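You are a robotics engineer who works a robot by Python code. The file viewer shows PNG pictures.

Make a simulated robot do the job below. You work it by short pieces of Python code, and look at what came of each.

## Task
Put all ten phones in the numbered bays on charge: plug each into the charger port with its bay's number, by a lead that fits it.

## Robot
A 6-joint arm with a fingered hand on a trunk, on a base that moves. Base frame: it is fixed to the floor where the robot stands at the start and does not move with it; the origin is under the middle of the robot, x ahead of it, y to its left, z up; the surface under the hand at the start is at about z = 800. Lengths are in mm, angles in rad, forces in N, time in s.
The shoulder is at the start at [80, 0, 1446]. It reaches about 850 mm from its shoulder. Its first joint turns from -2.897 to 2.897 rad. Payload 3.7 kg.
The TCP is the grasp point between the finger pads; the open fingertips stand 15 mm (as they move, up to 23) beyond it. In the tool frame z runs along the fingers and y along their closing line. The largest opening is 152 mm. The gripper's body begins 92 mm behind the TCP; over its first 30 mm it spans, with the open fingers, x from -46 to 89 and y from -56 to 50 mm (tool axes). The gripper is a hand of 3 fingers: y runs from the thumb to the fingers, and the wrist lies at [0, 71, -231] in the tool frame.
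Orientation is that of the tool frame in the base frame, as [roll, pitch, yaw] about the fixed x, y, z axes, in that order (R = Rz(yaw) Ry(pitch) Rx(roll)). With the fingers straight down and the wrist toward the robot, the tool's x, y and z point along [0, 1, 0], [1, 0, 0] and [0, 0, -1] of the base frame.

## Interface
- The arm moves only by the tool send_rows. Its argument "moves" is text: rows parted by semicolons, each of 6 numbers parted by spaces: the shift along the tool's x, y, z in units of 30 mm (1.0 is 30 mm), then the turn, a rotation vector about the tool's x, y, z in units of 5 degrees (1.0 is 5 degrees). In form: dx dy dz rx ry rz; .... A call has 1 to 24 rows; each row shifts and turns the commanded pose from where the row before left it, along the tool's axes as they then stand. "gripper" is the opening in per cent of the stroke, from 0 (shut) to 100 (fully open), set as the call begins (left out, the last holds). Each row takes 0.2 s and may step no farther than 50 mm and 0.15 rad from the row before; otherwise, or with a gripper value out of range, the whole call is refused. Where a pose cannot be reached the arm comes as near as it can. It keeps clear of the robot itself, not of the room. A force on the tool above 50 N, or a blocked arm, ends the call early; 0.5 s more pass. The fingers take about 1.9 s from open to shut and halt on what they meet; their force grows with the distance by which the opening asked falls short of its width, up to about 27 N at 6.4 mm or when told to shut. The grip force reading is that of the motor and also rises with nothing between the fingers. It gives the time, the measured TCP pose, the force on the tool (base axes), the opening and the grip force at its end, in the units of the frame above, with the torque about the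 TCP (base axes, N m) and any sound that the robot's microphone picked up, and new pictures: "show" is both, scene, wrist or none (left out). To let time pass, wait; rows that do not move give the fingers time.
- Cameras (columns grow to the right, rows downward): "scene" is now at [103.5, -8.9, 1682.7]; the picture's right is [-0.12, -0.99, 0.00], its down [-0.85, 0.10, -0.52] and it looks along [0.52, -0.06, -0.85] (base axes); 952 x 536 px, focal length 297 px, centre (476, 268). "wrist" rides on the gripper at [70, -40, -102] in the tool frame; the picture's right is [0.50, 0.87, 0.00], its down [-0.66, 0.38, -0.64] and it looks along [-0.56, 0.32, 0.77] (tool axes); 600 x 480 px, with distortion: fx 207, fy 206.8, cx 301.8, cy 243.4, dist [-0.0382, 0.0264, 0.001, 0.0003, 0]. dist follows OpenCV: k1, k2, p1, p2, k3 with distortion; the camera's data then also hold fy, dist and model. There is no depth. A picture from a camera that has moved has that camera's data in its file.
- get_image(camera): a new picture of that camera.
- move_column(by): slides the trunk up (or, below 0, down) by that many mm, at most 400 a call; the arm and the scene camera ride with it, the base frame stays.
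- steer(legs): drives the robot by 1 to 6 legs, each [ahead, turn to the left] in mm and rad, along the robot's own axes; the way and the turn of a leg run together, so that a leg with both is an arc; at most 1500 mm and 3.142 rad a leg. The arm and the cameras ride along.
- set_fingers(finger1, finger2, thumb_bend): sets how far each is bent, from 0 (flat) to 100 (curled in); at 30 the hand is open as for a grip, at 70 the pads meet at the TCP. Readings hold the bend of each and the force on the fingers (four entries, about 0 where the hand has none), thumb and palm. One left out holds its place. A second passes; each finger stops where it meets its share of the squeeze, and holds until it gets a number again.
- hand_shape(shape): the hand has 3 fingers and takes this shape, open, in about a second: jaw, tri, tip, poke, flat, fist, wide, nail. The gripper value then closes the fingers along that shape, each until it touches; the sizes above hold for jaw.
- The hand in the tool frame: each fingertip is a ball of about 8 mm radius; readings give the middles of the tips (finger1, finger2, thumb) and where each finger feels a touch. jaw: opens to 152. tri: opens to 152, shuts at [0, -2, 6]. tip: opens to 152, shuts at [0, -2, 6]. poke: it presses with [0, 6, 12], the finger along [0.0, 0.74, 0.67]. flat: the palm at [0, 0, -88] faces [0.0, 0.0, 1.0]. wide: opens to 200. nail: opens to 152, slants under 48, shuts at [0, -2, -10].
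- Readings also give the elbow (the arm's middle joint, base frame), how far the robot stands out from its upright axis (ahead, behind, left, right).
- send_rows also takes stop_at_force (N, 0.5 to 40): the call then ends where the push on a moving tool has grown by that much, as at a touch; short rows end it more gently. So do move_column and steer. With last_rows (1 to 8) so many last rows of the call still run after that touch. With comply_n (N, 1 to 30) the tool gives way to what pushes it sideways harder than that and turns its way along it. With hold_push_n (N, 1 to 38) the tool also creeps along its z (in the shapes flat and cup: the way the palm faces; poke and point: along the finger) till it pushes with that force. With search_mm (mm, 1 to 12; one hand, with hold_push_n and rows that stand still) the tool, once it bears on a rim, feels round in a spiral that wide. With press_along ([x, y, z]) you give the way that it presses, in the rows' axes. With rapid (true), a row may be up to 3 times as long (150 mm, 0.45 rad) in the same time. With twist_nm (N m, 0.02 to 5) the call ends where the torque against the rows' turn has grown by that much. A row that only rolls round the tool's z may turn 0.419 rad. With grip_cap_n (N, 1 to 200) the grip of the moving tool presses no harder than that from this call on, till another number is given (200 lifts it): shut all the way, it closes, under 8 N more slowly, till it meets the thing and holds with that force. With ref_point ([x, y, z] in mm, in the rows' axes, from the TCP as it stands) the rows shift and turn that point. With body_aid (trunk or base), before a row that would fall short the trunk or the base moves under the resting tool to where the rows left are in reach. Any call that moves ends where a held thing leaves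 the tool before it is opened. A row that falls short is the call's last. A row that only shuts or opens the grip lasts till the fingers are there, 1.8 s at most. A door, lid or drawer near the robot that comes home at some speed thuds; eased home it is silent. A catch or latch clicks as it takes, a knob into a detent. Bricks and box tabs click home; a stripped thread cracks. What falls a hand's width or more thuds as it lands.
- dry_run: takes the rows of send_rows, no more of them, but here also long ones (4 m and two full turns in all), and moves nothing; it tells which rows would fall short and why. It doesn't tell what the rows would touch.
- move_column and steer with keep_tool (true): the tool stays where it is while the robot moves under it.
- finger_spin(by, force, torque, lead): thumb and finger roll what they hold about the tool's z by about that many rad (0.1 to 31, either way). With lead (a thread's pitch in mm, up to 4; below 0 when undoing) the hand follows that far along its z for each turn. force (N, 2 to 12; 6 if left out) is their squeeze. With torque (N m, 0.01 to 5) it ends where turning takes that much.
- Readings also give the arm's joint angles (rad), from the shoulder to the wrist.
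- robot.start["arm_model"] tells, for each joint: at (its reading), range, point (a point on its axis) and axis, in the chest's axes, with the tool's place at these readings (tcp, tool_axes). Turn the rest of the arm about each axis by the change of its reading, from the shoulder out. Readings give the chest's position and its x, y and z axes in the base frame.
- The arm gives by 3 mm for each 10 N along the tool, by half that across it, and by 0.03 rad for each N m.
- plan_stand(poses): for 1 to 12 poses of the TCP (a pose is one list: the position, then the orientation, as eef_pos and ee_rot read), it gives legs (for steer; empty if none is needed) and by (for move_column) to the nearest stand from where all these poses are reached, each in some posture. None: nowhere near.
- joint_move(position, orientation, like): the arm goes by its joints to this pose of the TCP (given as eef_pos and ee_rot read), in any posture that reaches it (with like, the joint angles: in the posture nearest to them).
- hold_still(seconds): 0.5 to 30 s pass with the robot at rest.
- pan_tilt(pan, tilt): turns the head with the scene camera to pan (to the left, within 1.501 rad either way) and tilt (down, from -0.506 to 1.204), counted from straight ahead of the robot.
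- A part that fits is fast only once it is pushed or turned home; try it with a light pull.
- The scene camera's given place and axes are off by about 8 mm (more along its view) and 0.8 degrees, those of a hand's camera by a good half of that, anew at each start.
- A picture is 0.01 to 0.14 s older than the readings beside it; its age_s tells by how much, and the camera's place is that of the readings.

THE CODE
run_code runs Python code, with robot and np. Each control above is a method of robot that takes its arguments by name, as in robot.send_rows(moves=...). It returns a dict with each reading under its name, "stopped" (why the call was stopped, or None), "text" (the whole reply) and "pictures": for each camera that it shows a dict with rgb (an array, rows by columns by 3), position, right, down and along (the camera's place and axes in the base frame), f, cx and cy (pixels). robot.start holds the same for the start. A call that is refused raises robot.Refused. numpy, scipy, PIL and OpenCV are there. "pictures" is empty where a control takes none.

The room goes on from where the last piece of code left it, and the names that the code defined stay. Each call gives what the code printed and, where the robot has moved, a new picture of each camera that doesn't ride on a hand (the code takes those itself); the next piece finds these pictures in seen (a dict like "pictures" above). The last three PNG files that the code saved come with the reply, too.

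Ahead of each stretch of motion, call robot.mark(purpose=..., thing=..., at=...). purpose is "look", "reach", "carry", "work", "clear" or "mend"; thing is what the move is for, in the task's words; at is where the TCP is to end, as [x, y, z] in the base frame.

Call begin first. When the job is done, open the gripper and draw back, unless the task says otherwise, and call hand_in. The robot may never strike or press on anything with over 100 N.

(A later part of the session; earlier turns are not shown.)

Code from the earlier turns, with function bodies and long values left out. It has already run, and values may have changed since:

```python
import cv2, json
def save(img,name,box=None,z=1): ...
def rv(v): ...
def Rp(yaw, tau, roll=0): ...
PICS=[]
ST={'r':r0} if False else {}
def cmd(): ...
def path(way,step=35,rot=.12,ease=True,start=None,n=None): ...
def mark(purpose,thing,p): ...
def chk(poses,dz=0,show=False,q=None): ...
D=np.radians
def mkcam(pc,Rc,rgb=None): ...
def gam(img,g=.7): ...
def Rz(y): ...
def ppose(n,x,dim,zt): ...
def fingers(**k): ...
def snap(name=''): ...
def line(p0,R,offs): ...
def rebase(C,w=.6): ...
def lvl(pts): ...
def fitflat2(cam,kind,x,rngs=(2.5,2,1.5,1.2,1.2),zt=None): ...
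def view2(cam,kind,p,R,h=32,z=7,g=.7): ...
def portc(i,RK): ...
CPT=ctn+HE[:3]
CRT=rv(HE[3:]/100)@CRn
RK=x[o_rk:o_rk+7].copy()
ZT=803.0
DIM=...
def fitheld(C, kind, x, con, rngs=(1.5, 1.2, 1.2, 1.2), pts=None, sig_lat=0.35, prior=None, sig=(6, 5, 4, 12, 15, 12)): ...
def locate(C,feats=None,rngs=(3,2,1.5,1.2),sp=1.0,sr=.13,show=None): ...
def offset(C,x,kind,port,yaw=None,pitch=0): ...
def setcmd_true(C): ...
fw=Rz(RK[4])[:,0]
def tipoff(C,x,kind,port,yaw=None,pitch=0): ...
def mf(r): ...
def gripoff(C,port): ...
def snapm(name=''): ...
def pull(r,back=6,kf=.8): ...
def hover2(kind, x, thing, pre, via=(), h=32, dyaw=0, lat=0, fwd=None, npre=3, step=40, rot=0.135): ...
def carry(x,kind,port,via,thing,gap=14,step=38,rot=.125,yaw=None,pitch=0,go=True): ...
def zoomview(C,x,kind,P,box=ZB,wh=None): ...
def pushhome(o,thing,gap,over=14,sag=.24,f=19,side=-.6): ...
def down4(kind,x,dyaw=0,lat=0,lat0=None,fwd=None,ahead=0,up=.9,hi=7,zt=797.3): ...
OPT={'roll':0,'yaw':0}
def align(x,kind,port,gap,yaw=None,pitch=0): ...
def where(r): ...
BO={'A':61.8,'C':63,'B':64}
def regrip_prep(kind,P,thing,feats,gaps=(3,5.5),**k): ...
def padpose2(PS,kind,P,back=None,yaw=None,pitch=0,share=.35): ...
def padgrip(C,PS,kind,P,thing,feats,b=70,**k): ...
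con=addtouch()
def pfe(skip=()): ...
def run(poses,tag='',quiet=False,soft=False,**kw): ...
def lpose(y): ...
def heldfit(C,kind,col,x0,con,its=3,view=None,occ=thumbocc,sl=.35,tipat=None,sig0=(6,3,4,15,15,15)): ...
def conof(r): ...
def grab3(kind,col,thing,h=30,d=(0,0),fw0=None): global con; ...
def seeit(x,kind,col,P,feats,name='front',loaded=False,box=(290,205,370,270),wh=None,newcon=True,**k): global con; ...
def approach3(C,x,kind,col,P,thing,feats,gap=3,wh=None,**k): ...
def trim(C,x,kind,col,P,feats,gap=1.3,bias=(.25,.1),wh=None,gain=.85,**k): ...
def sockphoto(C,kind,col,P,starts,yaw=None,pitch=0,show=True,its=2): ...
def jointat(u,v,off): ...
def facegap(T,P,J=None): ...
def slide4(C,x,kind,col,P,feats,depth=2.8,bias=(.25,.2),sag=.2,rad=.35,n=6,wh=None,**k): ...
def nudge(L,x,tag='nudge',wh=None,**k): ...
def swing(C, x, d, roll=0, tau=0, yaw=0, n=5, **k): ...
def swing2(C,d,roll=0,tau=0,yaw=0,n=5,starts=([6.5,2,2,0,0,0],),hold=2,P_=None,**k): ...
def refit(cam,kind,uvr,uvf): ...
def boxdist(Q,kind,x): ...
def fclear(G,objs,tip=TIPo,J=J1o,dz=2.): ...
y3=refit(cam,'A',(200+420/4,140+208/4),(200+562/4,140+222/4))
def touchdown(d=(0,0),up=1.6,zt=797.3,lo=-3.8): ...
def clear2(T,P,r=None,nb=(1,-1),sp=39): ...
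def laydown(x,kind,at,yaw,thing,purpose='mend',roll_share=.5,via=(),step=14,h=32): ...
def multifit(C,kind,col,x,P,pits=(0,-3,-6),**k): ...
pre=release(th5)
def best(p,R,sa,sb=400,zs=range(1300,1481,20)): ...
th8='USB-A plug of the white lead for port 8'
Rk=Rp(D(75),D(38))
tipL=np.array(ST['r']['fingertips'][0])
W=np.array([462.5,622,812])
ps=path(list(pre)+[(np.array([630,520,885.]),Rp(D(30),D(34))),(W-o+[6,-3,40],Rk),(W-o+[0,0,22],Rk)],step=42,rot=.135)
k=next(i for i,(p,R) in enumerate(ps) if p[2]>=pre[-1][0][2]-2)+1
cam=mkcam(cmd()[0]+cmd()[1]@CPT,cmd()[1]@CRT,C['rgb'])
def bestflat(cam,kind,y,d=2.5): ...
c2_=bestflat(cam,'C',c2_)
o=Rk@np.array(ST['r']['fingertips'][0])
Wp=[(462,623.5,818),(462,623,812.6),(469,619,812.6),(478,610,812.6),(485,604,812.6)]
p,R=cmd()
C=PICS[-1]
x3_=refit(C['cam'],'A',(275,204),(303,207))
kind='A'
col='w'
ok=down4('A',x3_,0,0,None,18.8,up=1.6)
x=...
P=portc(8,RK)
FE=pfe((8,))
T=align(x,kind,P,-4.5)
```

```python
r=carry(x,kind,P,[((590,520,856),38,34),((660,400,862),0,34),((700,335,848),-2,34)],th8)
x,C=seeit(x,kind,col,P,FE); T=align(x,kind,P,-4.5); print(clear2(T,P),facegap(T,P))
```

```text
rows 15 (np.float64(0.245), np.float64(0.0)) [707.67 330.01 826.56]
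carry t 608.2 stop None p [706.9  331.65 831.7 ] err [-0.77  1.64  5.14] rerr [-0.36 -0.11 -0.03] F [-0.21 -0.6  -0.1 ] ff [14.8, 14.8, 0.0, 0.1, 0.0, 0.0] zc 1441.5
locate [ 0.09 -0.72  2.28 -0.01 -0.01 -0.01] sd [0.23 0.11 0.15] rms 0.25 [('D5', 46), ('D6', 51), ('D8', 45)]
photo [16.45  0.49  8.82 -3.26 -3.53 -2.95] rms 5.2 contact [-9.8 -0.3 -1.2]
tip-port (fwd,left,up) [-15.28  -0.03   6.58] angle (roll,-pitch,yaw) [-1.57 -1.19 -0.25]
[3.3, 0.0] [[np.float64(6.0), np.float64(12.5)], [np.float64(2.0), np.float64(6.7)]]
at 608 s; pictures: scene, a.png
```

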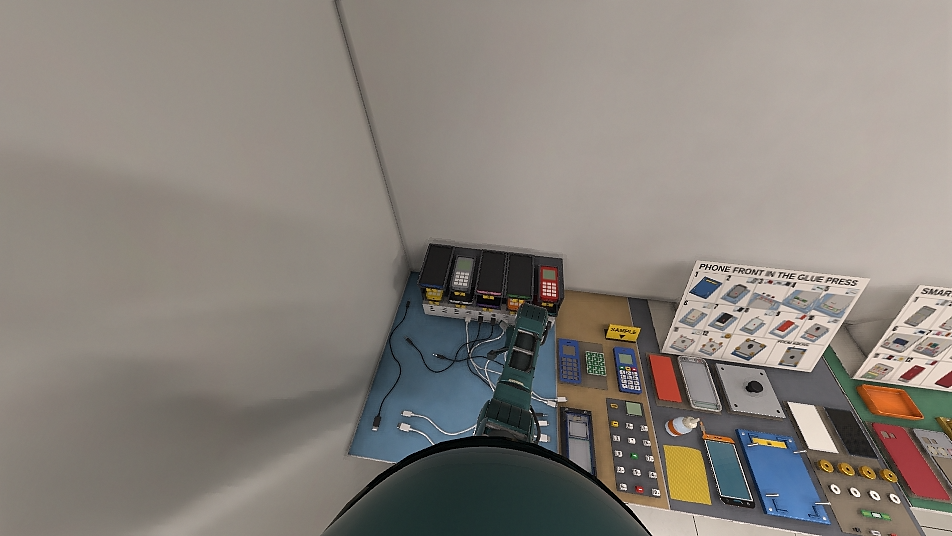

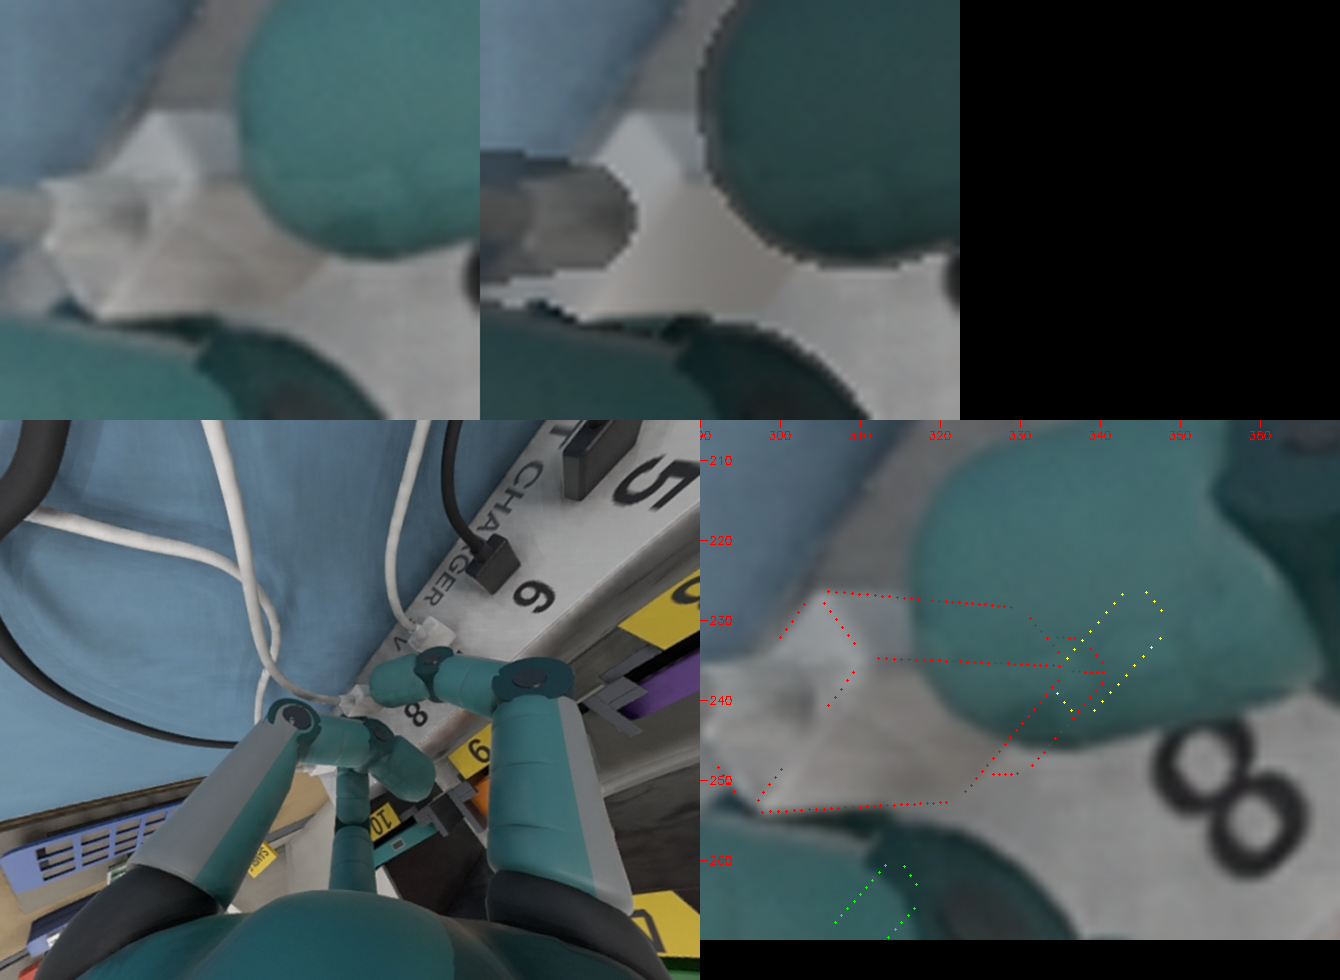

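```python
OPT.update(roll=-1,yaw=-1,pitch=1); T=align(x,kind,P,-4.5); print(clear2(T,P),facegap(T,P))
x,C=approach3(C,x,kind,col,P,th8,FE,gap=3.5); print(mf(ST['r']),ST['r']['finger forces'][:2],clear2(C['T'],P))
```

```text
[2.2, 0.3] [[np.float64(5.9), np.float64(13.0)], [np.float64(3.1), np.float64(8.8)]]
locate [-0.61  0.4  -0.21 -0.01 -0.    0.05] sd [0.2  0.1  0.13] rms 0.19 [('D5', 25), ('D6', 51), ('D8', 54), ('D10', 12)]
photo [16.83  0.13  8.78 -3.97 -2.62 -1.16] rms 6.5 contact [-10.1  -0.1  -1. ]
tip-port (fwd,left,up) [-3.15  0.45 -1.33] angle (roll,-pitch,yaw) [ 0.67 -1.97 -1.51]
tip-port (fwd,left,up) [-3.34  0.68 -1.39] angle (roll,-pitch,yaw) [-0.24 -1.52 -1.15]
[ 0.36 -0.03  0.4 ] [14.9, 15.5] [0.7, 0.5]
at 609 s; pictures: scene, a.png
```

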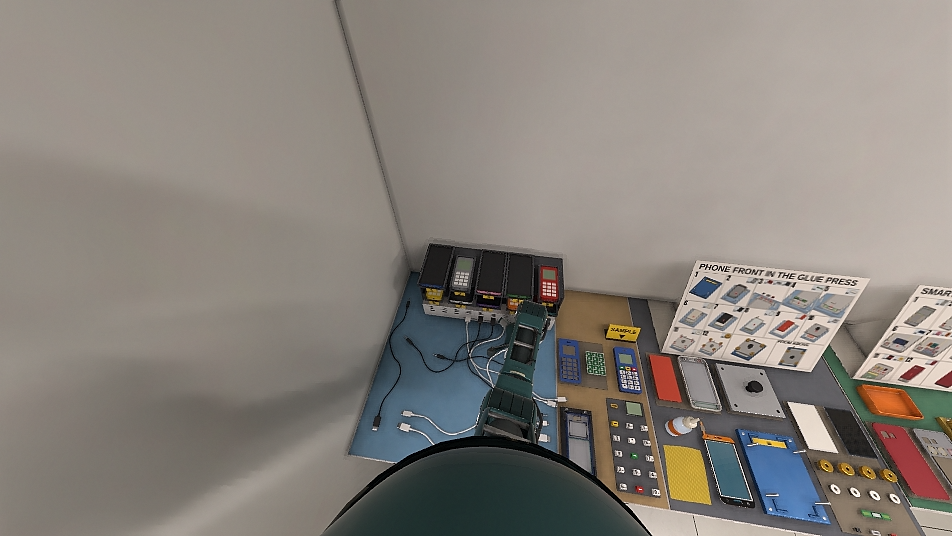

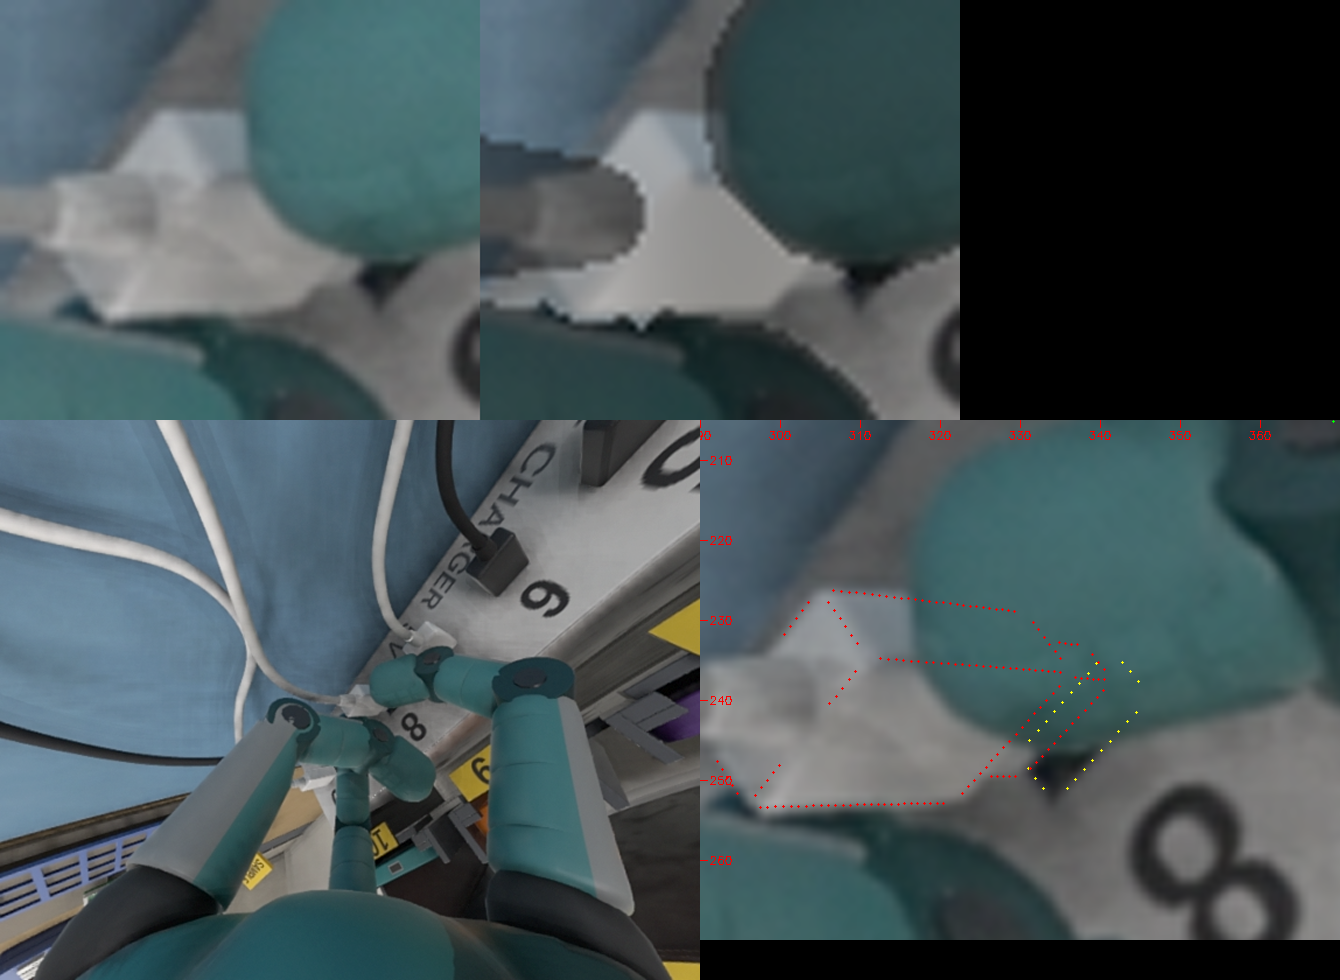

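```python
C=trim(C,x,kind,col,P,FE,bias=(.1,.1),gap=1.5,gain=.8); x2=heldfit(C,kind,col,x,con); offset(C,x2,kind,P); x=(x+x2)/2; zoomview(C,x,kind,P)
```

```text
locate [ 0.31  0.25 -0.23  0.07  0.    0.  ] sd [0.18 0.1  0.12] rms 0.18 [('D5', 21), ('D6', 51), ('D8', 54), ('D10', 21)]
tip-port (fwd,left,up) [-0.98 -0.1  -0.54] angle (roll,-pitch,yaw) [-0.25 -1.53 -1.12]
photo [16.54  0.42  8.8  -3.83 -3.57 -3.14] rms 6.4 contact [-9.8 -0.3 -1.2]
tip-port (fwd,left,up) [-1.09 -0.03 -0.61] angle (roll,-pitch,yaw) [-1.32 -1.02 -1.33]
at 610 s; pictures: scene, a.png
```

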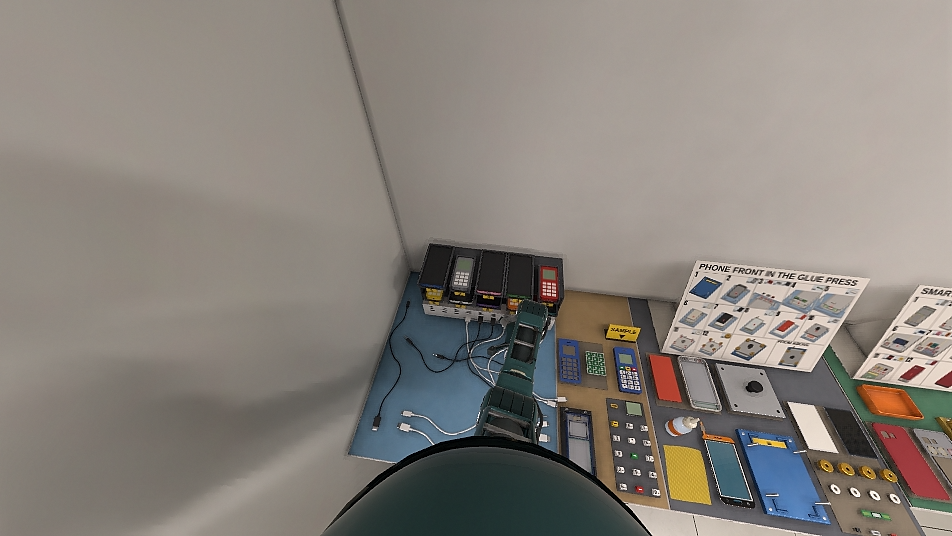

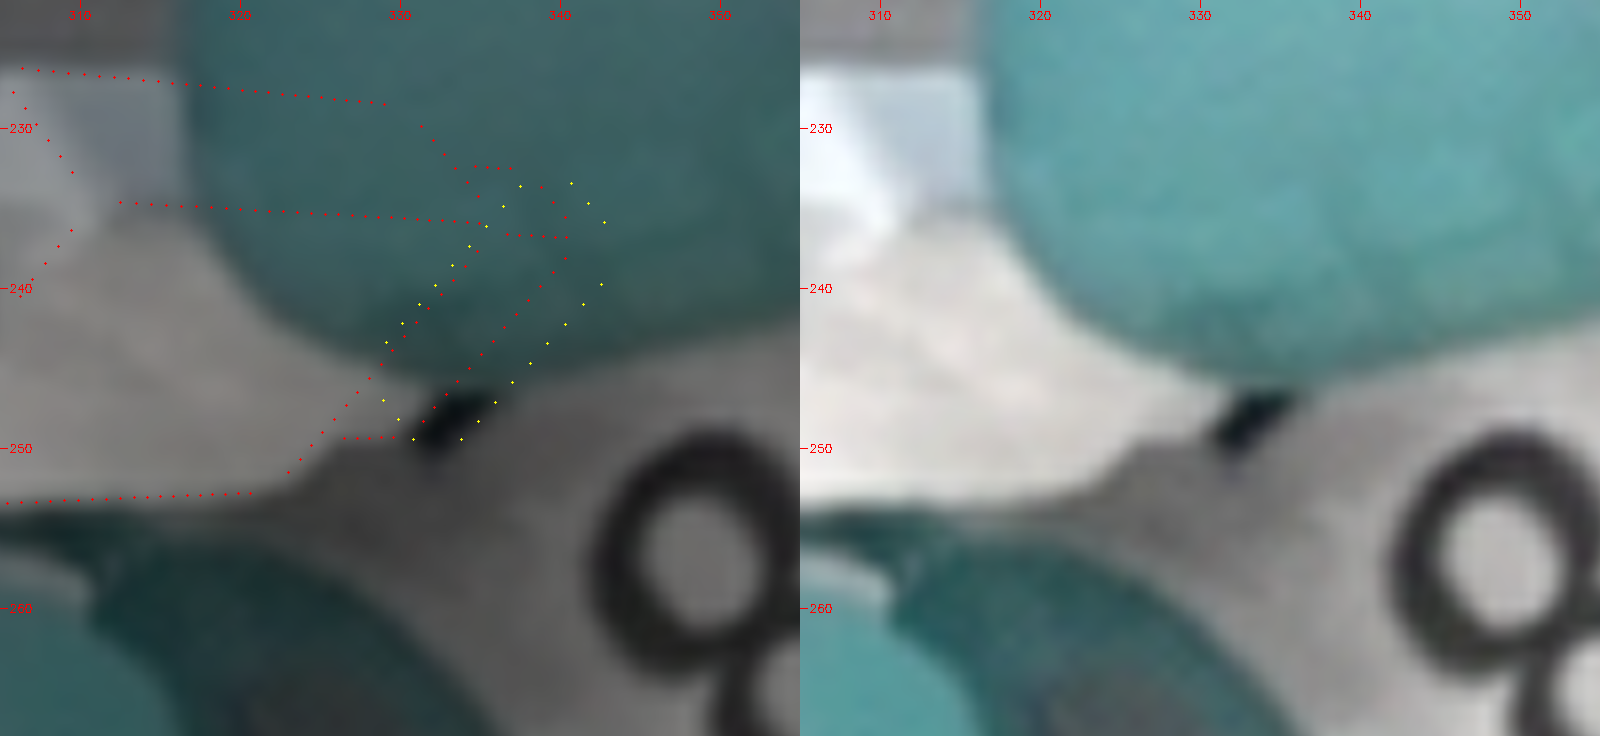

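```python
def slide5(C,x,kind,col,P,feats,depth=5,bias=(.1,.1),sag=.06,rad=.3,n=8,box=(290,215,350,262),wh=None,**k):
    setcmd_true(C); o=tipoff(C,x,kind,P,**k); p,R=cmd(); Rw=Rz(k.get('yaw') or RK[4])@rv([0,-k.get('pitch',0),0])
    L=[(o[0],0,0)] if np.hypot(bias[0]-o[1],bias[1]-o[2])>.3 else []
    L+=[(d,0,0) for d in (-1,-.3) if d>o[0]+.2]
    for i,d in enumerate(np.linspace(.3,depth,n)):
        a=i*2*np.pi/4.5; q=rad*min(1,i/1.5); L.append((d,-q*np.cos(a),q*np.sin(a)))
    L+=[(depth,0,0)]*2
    r=run(line(p,R,[Rw@[d-o[0],bias[0]-o[1]+u,bias[1]-o[2]+v+sag*max(0,d)] for d,u,v in L]),'slide'); where(r); print(r.get('heard'),lvl(r['touch']))
    return inlook(x,kind,col,P,feats,box,wh,**k)
def inlook(x,kind,col,P,feats,box=(290,215,350,262),wh=None,**k):
    C=snapm('in'); locate(C,feats); cn=conof(C['r']); xe=fitheld(C,kind,x,cn)[:6]; offset(C,xe,kind,P,**k); xp=heldfit(C,kind,col,x,cn); offset(C,xp,kind,P,**k)
    s=lambda y: np.hypot(*tipoff(C,y,kind,P,**k)[1:]); x3=(xe+xp)/2 if abs(s(xe)-s(xp))<.6 else min((xe,xp),key=s)
    zoomview(C,x3,kind,P,box=box,wh=wh); return x3,C
x3,C=slide5(C,x,kind,col,P,FE)
```

```text
slide t 613.0 stop None p [724.86 330.53 826.6 ] err [-2.72  0.5   0.47] rerr [ 0.02  0.08 -0.08] F [-4.4  -1.28 -1.4 ] ff [16.6, 17.6, 0.0, 0.1, 0.1, 0.0] zc 1442.2
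F [-4.4  -1.28 -1.4 ] T [ 0.02 -0.05 -0.03] acts at y,z [-7. 12.]
None [array([7.1, 8.8, 8.5]), array([ 4.9, -6.6,  8.9])]
locate [-0.41  0.   -0.62  0.05  0.    0.05] sd [0.15 0.1  0.12] rms 0.18 [('D5', 21), ('D6', 51), ('D8', 53), ('D10', 39)]
held [17.35  0.24  8.69 -5.93 -4.65 -4.64  1.02] rms 0.36 n 73 sd [0.68 0.43 0.41 0.58 0.46 1.07] contact in plug [-11.3  -0.1  -1. ]
tip-port (fwd,left,up) [ 2.78  0.05 -0.03] angle (roll,-pitch,yaw) [-2.62  0.31 -3.4 ]
photo [15.98  0.45  9.26 -6.43 -4.15 -3.28] rms 6.4 contact [-9.9 -0.3 -1.3]
tip-port (fwd,left,up) [1.36 0.1  0.51] angle (roll,-pitch,yaw) [-1.23 -0.21 -3.93]
at 613 s; pictures: scene, a.png
```

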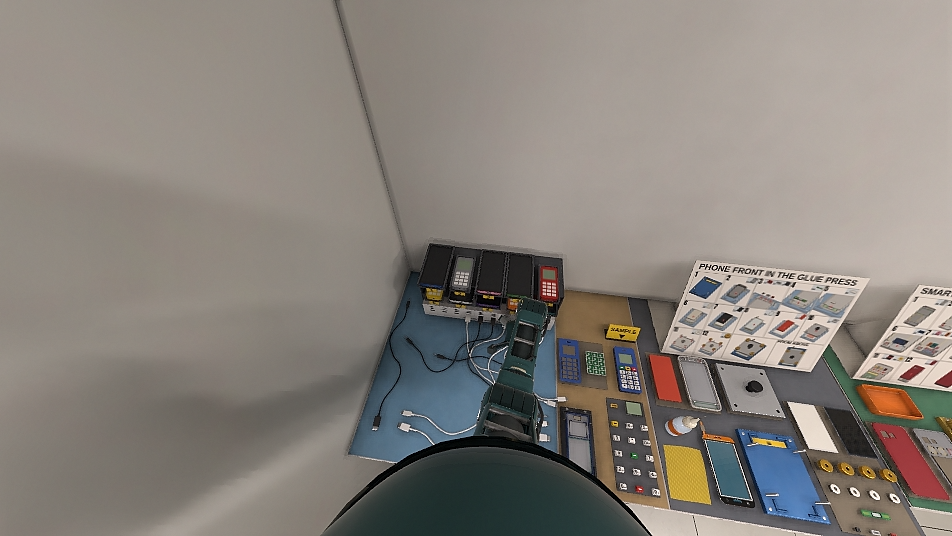

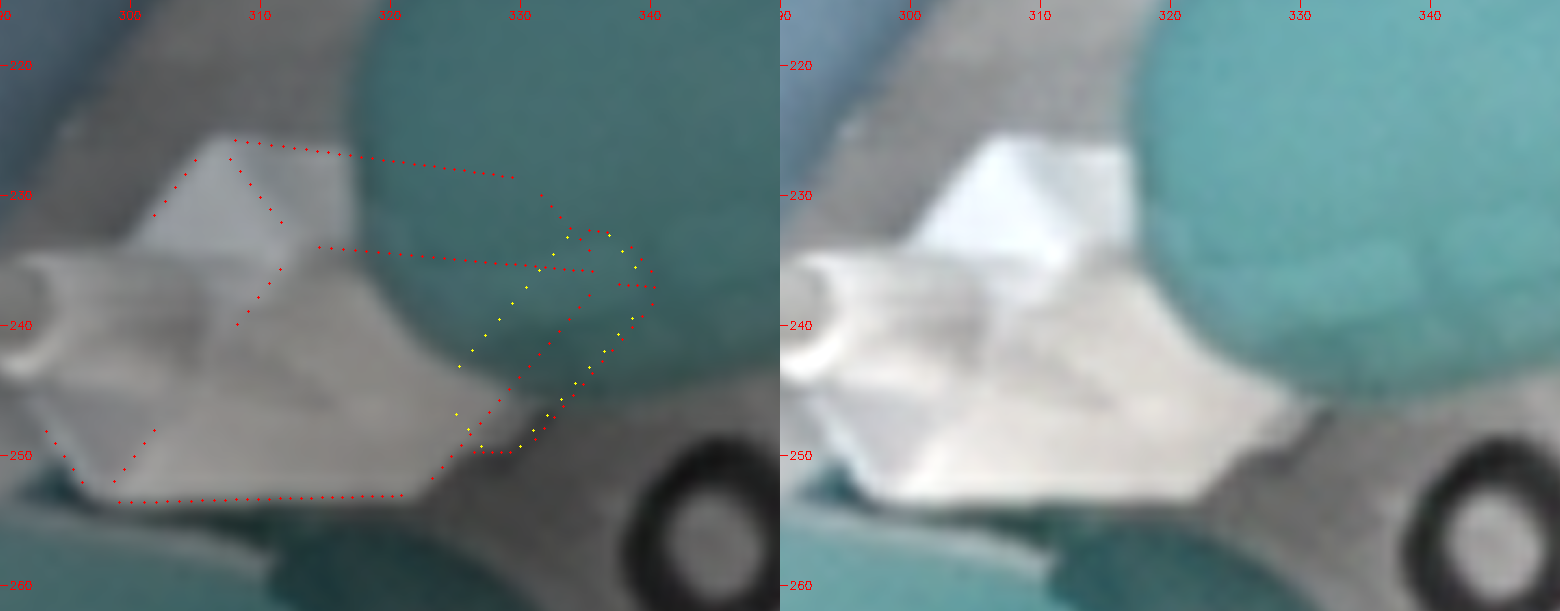

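```python
def deeper2(C,x,kind,col,P,feats,d=(4,0,.3),n=4,**k):
    setcmd_true(C); p,R=cmd(); Rw=Rz(k.get('yaw') or RK[4])@rv([0,-k.get('pitch',0),0])
    r=run(line(p,R,[Rw@np.array(d,float)*s for s in list(np.linspace(0,1,n+1)[1:])+[1,1]]),'deeper'); where(r); print(r.get('heard'),lvl(r['touch']))
    return inlook(x,kind,col,P,feats,**k)
x3,C=deeper2(C,x3,kind,col,P,FE,(4.2,-.8,.2))
```

```text
deeper t 614.4 stop None p [726.98 330.16 825.4 ] err [-1.81  0.55 -0.82] rerr [-0.01  0.13  0.07] F [-6.96  0.32 -0.3 ] ff [16.9, 16.9, 0.0, 0.0, 0.1, 0.1] zc 1442.2
F [-5.97  0.58 -0.02] T [ 0.02 -0.04  0.02] acts at y,z [3. 7.]
None [array([5.8, 9.7, 8.9]), array([ 5.3, -6.3,  9.4])]
locate [ 0.04  0.1   0.03  0.12 -0.   -0.01] sd [0.15 0.09 0.12] rms 0.19 [('D5', 15), ('D6', 51), ('D8', 51), ('D10', 50)]
held [17.4   0.28  8.8  -8.53 -5.18 -5.9   1.03] rms 0.42 n 71 sd [0.75 0.48 0.45 0.63 0.51 1.06] contact in plug [-11.9  -0.2  -0.7]
tip-port (fwd,left,up) [ 5.5  -0.75 -0.27] angle (roll,-pitch,yaw) [-3.6   1.14 -5.85]
photo [14.83  1.05  9.88 -9.6  -5.21 -5.06] rms 6.9 contact [-9.1 -0.7 -1.6]
tip-port (fwd,left,up) [ 2.8  -0.29  0.62] angle (roll,-pitch,yaw) [-2.67  1.2  -6.92]
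at 614 s; pictures: scene, a.png
```

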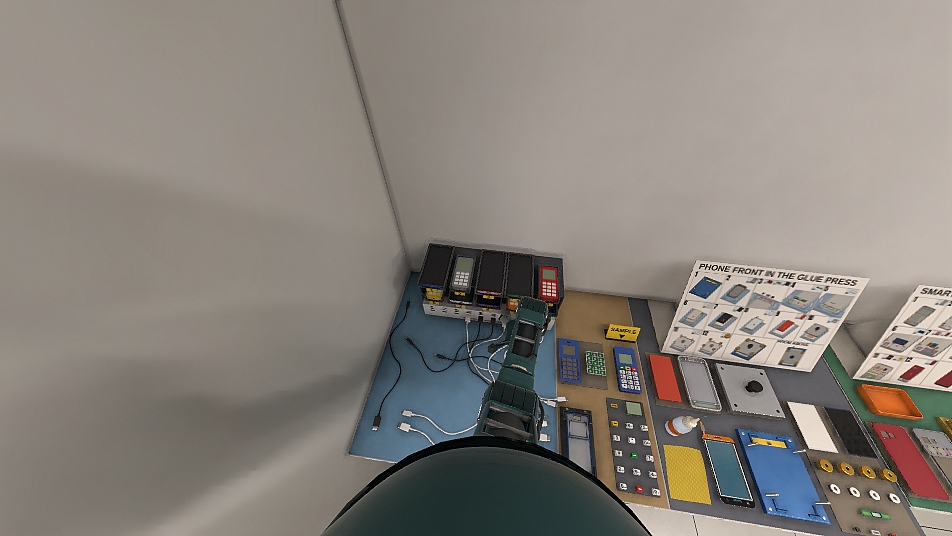

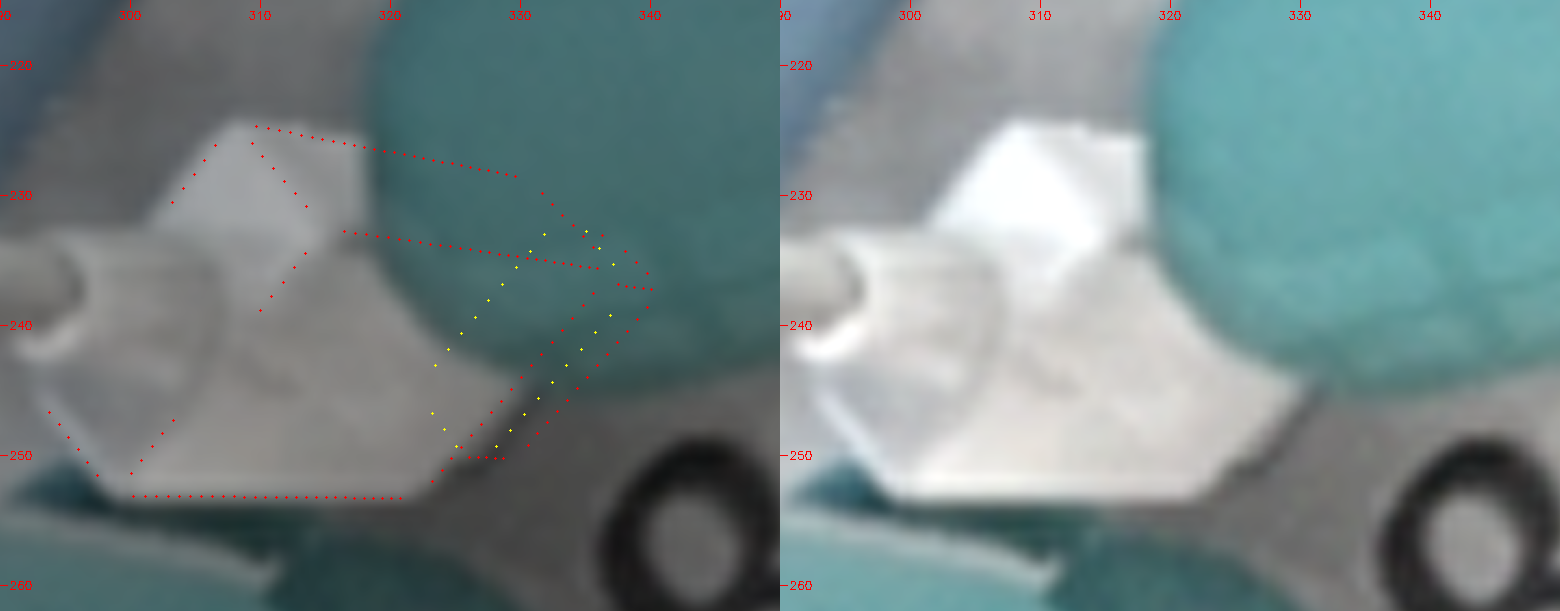

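```python
setcmd_true(C); C,y,PS=regrip_prep(kind,P,th8,FE,gaps=(4,6)); y,PS=sockphoto(C,kind,col,P,[y,[5.3,-7,3,0,0,0]])
```

```text
let go t 616.5 stop None p [716.73 330.63 855.3 ] err [4.9  0.56 1.23] rerr [-0.09 -0.31 -0.09] F [-0.31 -0.4  -0.2 ] ff [0.0, 0.0, 0.0, 0.1, 0.0, 0.0] zc 1442.7
fingers None [65.0, 66.0, 100.0] [(19.8, 2.8), (20.0, 2.7), (-29.4, -38.5)] [0.0, 0.0, 0.0, 0.1, 0.0, 0.0]
[62.0, 62.0, 99.0] [(23.3, 6.6), (23.3, 6.4), (-29.1, -40.3)]
locate [ 0.83 -0.07  1.23  0.03 -0.   -0.01] sd [0.2  0.1  0.15] rms 0.23 [('D5', 47), ('D6', 51), ('D7', 25), ('D8', 42), ('D10', 13)]
[(np.float64(100.1), [4.2, -5.1, 0.3, 0.1, 0.0, -1.3]), (np.float64(100.1), [4.3, -5.3, 0.0, 0.1, 0.0, -1.3]), (np.float64(100.0), [4.3, -5.4, -0.0, 0.1, 0.0, -1.3])]
photo: gap,yaw,pitch,dy,dz,roll [(3.5, [5.4, -6.7, -1.3, -0.0, 0.2, -1.4]), (3.7, [5.1, -6.3, -1.1, -0.1, -0.1, -2.3])]
at 618 s; pictures: scene, a.png
```

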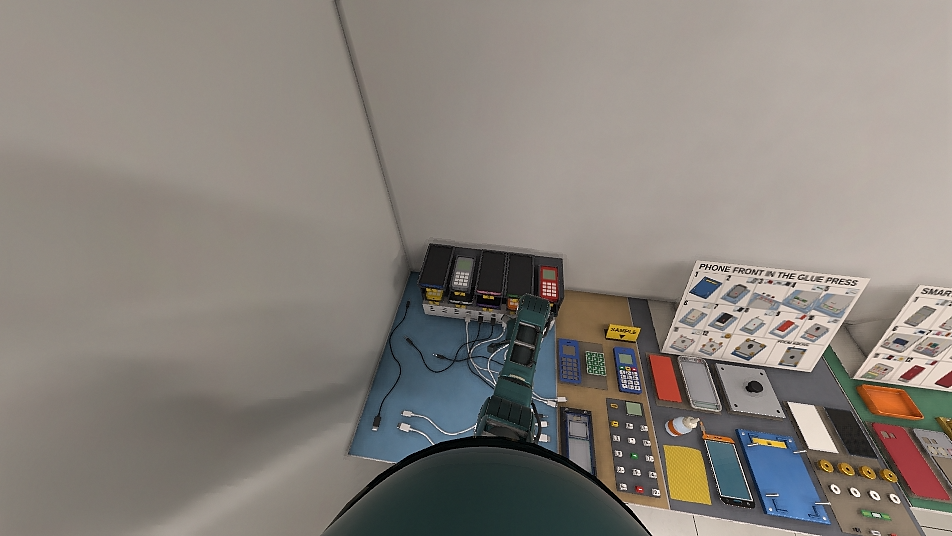

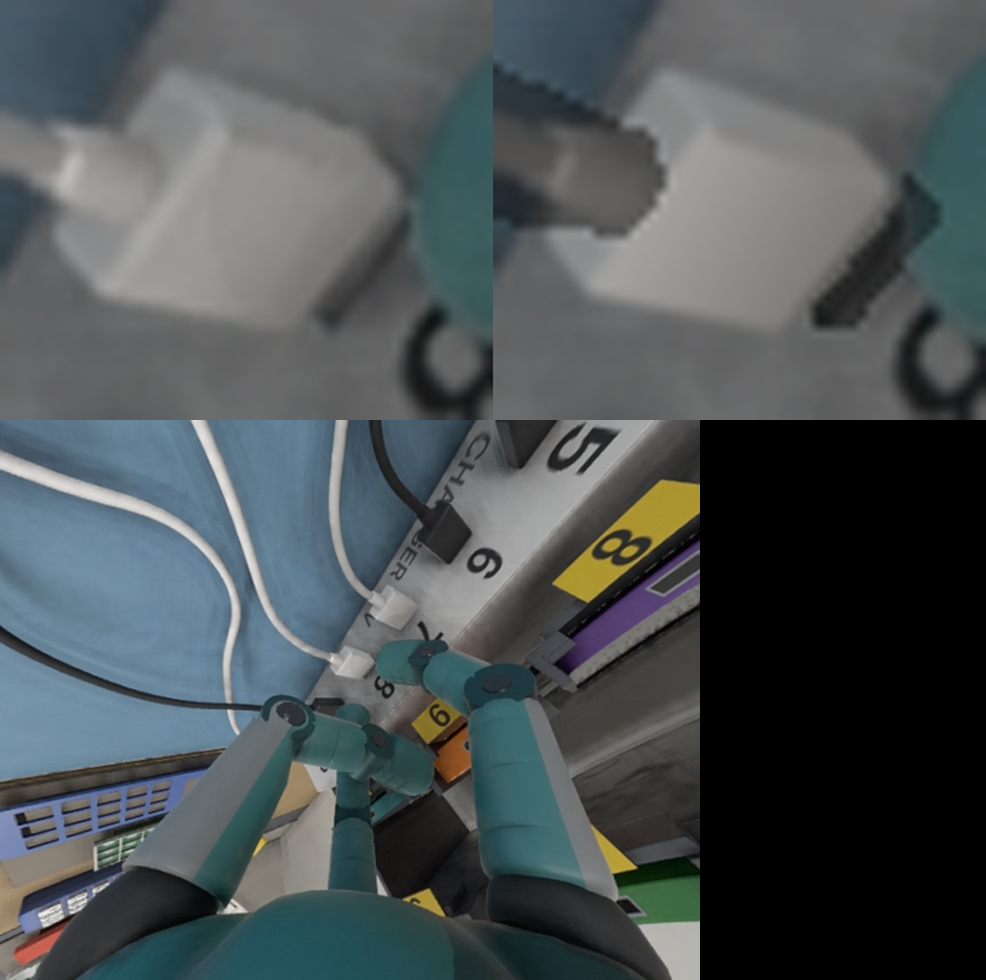

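```python
def seat(C,PS,kind,col,P,thing,FE,gap,sag=.2,over=14,back=6):
    C,o=padgrip(C,PS,kind,P,thing,FE)
    if o is None: save(gam(C['rgb'],.8),'a.png',z=2); return C,o,False
    y,PS=sockphoto(C,kind,col,P,[[gap,-np.degrees(o[1]/20),-np.degrees(o[2]/20),0,0,0]])
    if y[0]>DIM[kind][3]-2 or abs(o[2])>4.2 or abs(o[1])>3.2: return C,o,False
    setcmd_true(C); r=pushhome(o,thing,y[0],side=0,sag=sag,over=over)
    C=snapm('pads'); locate(C,FE); o=gripoff(C,P); print(o); y,PS=sockphoto(C,kind,col,P,[[.5,0,0,0,0,0],[3,0,2,0,0,0]])
    if r.get('heard')=='snap': r=pull(ST['r'],back,kf=.75); return C,o,True
    return C,o,False
C,o,ok=seat(C,PS,kind,col,P,th8,FE,5.4); print(ok)
```

```text
to pads t 619.4 stop None p [715.32 329.95 836.1 ] err [-0.67 -1.53 -1.76] rerr [ 0.17  0.29 -0.01] F [-0.24 -0.32  0.4 ] ff [0.1, 0.0, 0.1, 0.0, 0.1, 0.0] zc 1442.7
locate [ 0.15 -0.37 -0.2   0.08  0.    0.01] sd [0.19 0.1  0.15] rms 0.21 [('D5', 32), ('D6', 51), ('D8', 54), ('D10', 18)]
landing [-0.32 -0.93 -1.12] [0.1, 0.0]
fingers None [63.0, 65.0, 100.0] [(17.0, 10.6), (14.8, 9.7), (-29.1, -40.3)] [7.7, 7.5, 0.1, 0.0, 0.0, 0.0]
[array([12.3,  8.6, -5.5]), array([11.3, -7.5, -4.1])] [-0.72  0.15  0.58]
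locate [-0.41 -0.63 -0.07  0.06 -0.   -0.02] sd [0.2  0.09 0.15] rms 0.22 [('D5', 33), ('D6', 51), ('D7', 31), ('D8', 53), ('D10', 9)]
grip [-20.34   0.74  -3.66]
photo: gap,yaw,pitch,dy,dz,roll [(6.1, [6.1, -2.9, 10.4, 0.7, 0.3, 0.6])]
push t 622.5 stop None p [726.32 329.15 843.4 ] err [-8.86 -0.75 -0.5 ] rerr [0.07 0.76 0.07] F [-13.47   0.56   0.6 ] ff [15.8, 11.8, 0.1, 0.1, 0.1, 0.0] zc 1442.5
heard None [-13.47   0.56   0.6 ] [array([14.7, 11.1, -5.9]), array([11.2, -6. , -5.8])]
locate [-0.14  0.59 -0.39  0.08  0.    0.01] sd [0.13 0.08 0.13] rms 0.21 [('D5', 15), ('D6', 51), ('D7', 32), ('D8', 54), ('D10', 64)]
[-8.4   2.06  0.5 ]
photo: gap,yaw,pitch,dy,dz,roll [(7.0, [1.7, -3.2, -5.1, 1.2, -0.2, -0.3]), (9.0, [5.5, -6.8, -6.5, 0.2, -0.1, 3.8])]
False
at 623 s; pictures: scene, a.png
```

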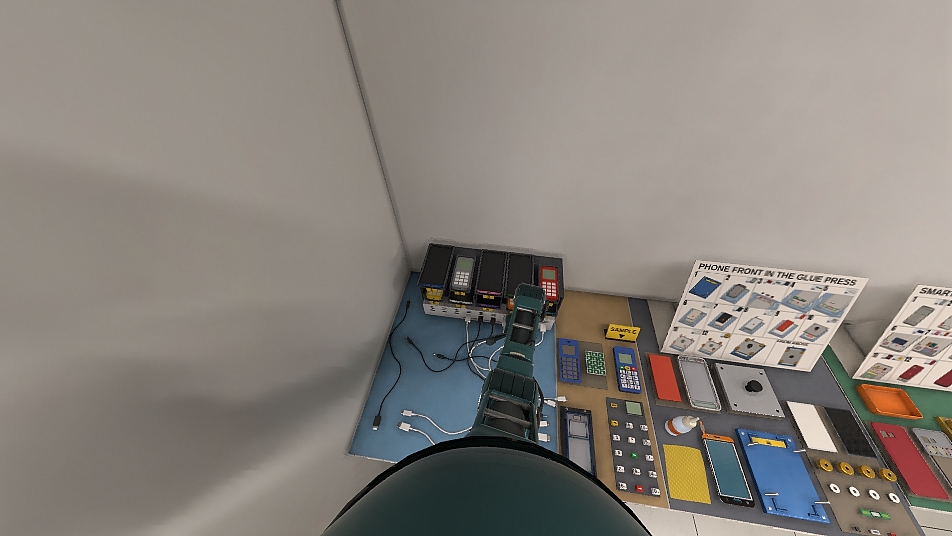

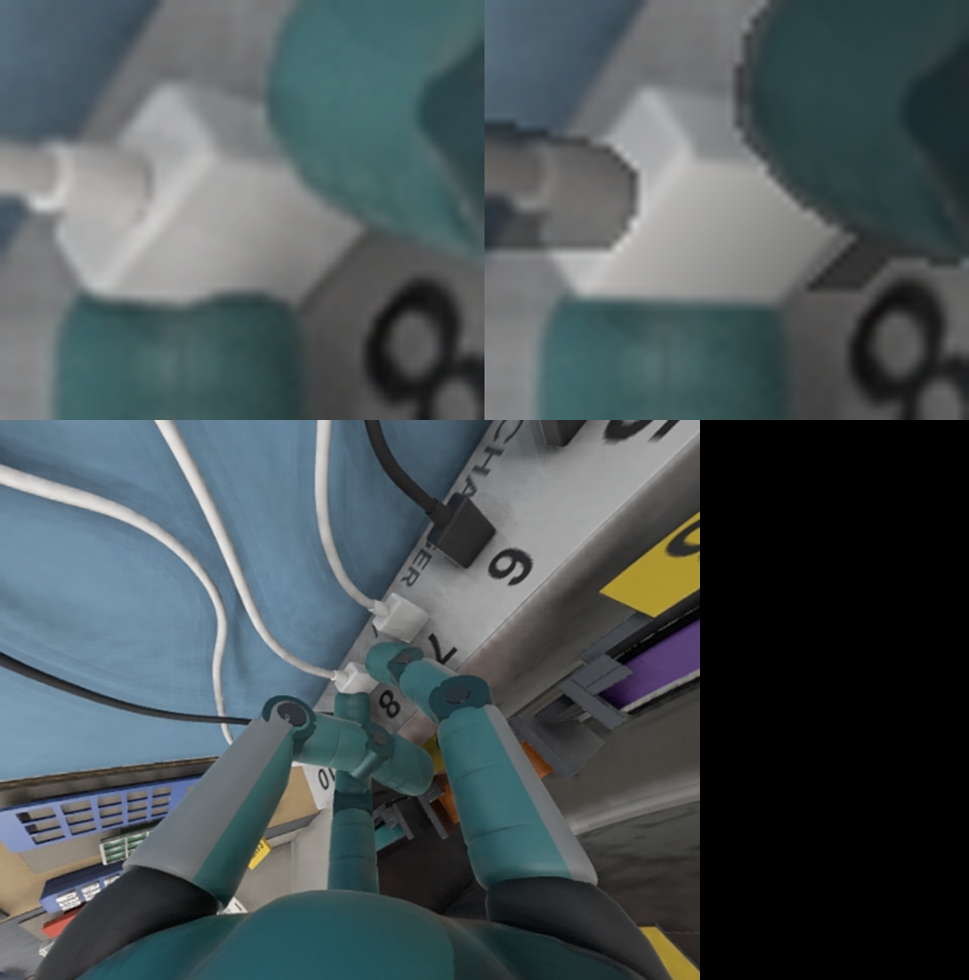

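```python
def repad(kind,col,P,thing,FE,back=17.5,gap=1.3,b=None,kf=.72,**k):
    F=mf(ST['r']); p,R=cmd(); Rw=Rz(k.get('yaw') or RK[4]); d=Rw@np.array([F[0]*kf,F[1]*.5,F[2]*.5+F[0]*.12]); mark('mend',thing,p+d-fw*6)
    run([(p+d*.55,R),(p+d,R)],'unload',quiet=True); b=b or BO[kind]; fingers(finger1=b,finger2=b)
    C=snapm('open'); locate(C,FE); y,PS=sockphoto(C,kind,col,P,[[gap,0,0,0,0,0]],show=False,**k)
    setcmd_true(C); G=padpose2(PS,kind,P,back=back,yaw=k.get('yaw')); run(path([(G[0]+[0,0,.8],G[1])],step=5),'back',quiet=True)
    r=fingers(finger1=70,finger2=70); t=r.get('touch'); print(t and lvl(t),mf(r)); C=snap('pads'); locate(C,FE); o=gripoff(C,P); print('grip',o)
    y,PS=sockphoto(C,kind,col,P,[y],**k); return C,o,y
C,o,y=repad(kind,col,P,th8,FE)
```

```text
fingers None [61.0, 64.0, 100.0] [(26.3, 4.0), (17.2, 9.7), (-29.1, -40.3)] [2.9, 0.1, 0.0, 0.0, 0.1, 0.0]
locate [ 0.13  0.33  0.09  0.05  0.   -0.02] sd [0.14 0.09 0.13] rms 0.17 [('D5', 12), ('D6', 51), ('D8', 54), ('D10', 63)]
photo: gap,yaw,pitch,dy,dz,roll [(4.6, [2.3, -6.0, -4.2, 0.5, 0.7, -1.9])]
fingers None [64.0, 64.0, 99.0] [(15.7, 10.2), (16.1, 9.6), (-29.1, -40.3)] [7.9, 8.4, 0.0, 0.0, 0.1, 0.1]
[array([11.8,  7.9, -5. ]), array([13.1, -8.2, -5.7])] [-0.6  -0.23  1.15]
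locate [ 0.12 -0.21  0.27  0.17 -0.   -0.04] sd [0.15 0.09 0.14] rms 0.21 [('D5', 37), ('D6', 51), ('D7', 30), ('D8', 54), ('D10', 33)]
grip [-17.15   1.21  -0.84]
photo: gap,yaw,pitch,dy,dz,roll [(10.0, [2.6, -10.5, -6.6, 0.1, 0.2, 16.4])]
at 627 s; pictures: scene, a.png
```

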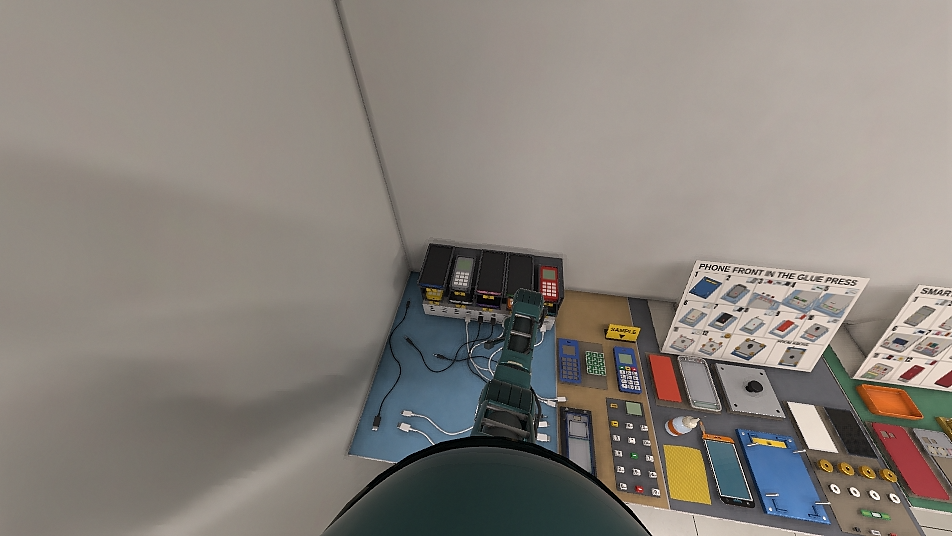

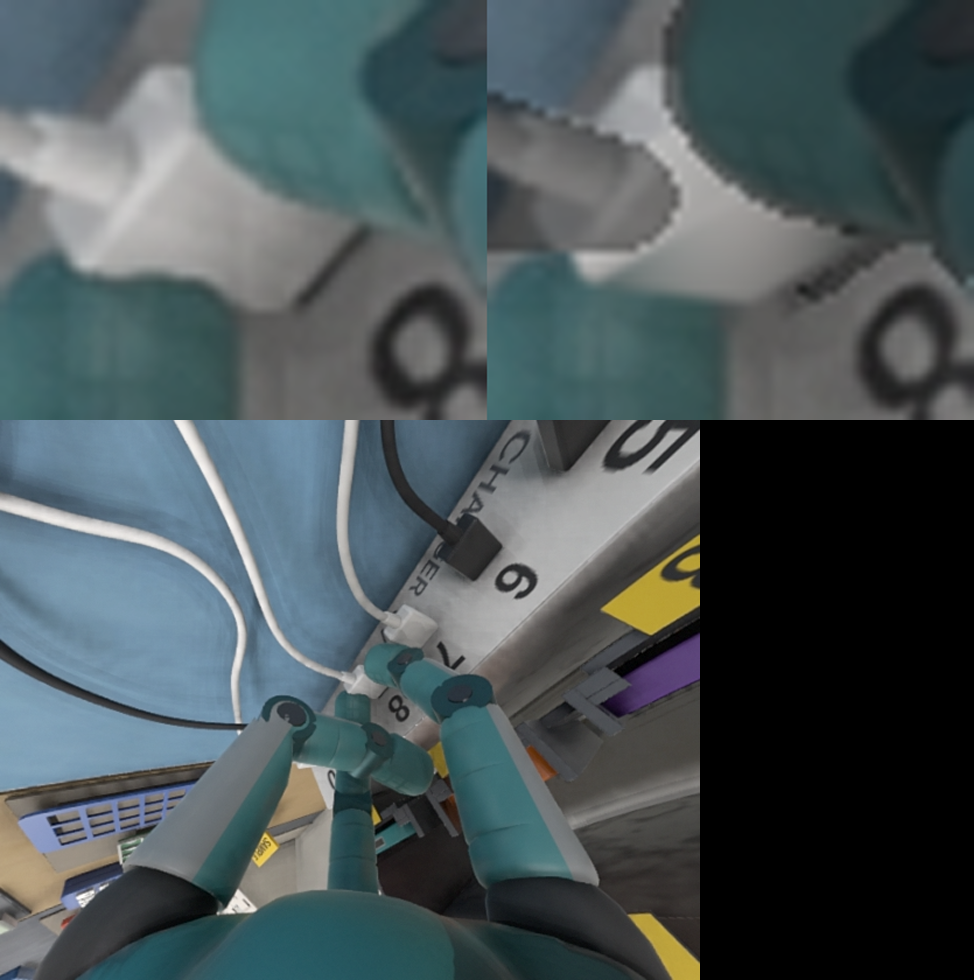

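```python
y,PS=sockphoto(C,kind,col,P,[[2.5,-4,5,0,0,0],[2,-3,8,0,0,0]],show=False)
setcmd_true(C); o2=o+[0,.5,-.4]; r=pushhome(o2,th8,y[0],side=0,sag=.14,over=15)
C=snapm('pads'); locate(C,FE); o=gripoff(C,P); print(o); y,PS=sockphoto(C,kind,col,P,[[.3,0,0,0,0,0],[2,0,2,0,0,0]])
if r.get('heard')=='snap': r=pull(ST['r'],6,kf=.75)
```

```text
photo: gap,yaw,pitch,dy,dz,roll [(6.9, [1.1, -2.7, 6.3, 0.6, -0.4, 1.2]), (6.9, [1.2, -3.1, 6.5, 0.6, -0.2, 1.3])]
{'heard': 'snap'}
push t 628.5 stop None p [720.66 331.63 839.9 ] err [-12.99   1.46  -4.14] rerr [ 0.03  0.97 -0.21] F [-15.23  -0.74   2.4 ] ff [12.4, 13.9, 0.0, 0.1, 0.1, 0.0] zc 1441.3
heard snap [-15.23  -0.74   2.4 ] [array([12.1,  7.1, -4.6]), array([12.4, -7.6, -4.1])]
locate [ 1.01 -0.15  0.1   0.04  0.    0.07] sd [0.14 0.09 0.13] rms 0.2 [('D5', 20), ('D6', 51), ('D7', 31), ('D8', 54), ('D10', 53)]
[-12.83  -0.12  -0.32]
photo: gap,yaw,pitch,dy,dz,roll [(7.0, [0.8, 0.6, 3.8, 0.9, -0.2, -0.3]), (7.1, [0.6, 1.0, 4.3, 0.9, -0.2, -0.4])]
pull t 629.5 stop None p [718.84 330.26 840.1 ] err [ 2.61  0.29 -2.86] rerr [-0.16 -0.24  0.02] F [3.26 0.13 1.5 ] ff [6.8, 6.0, 0.1, 0.1, 0.0, 0.0] zc 1442.3
pull force [2.91 0.52 0.68] None
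at 630 s; pictures: scene, a.png
```

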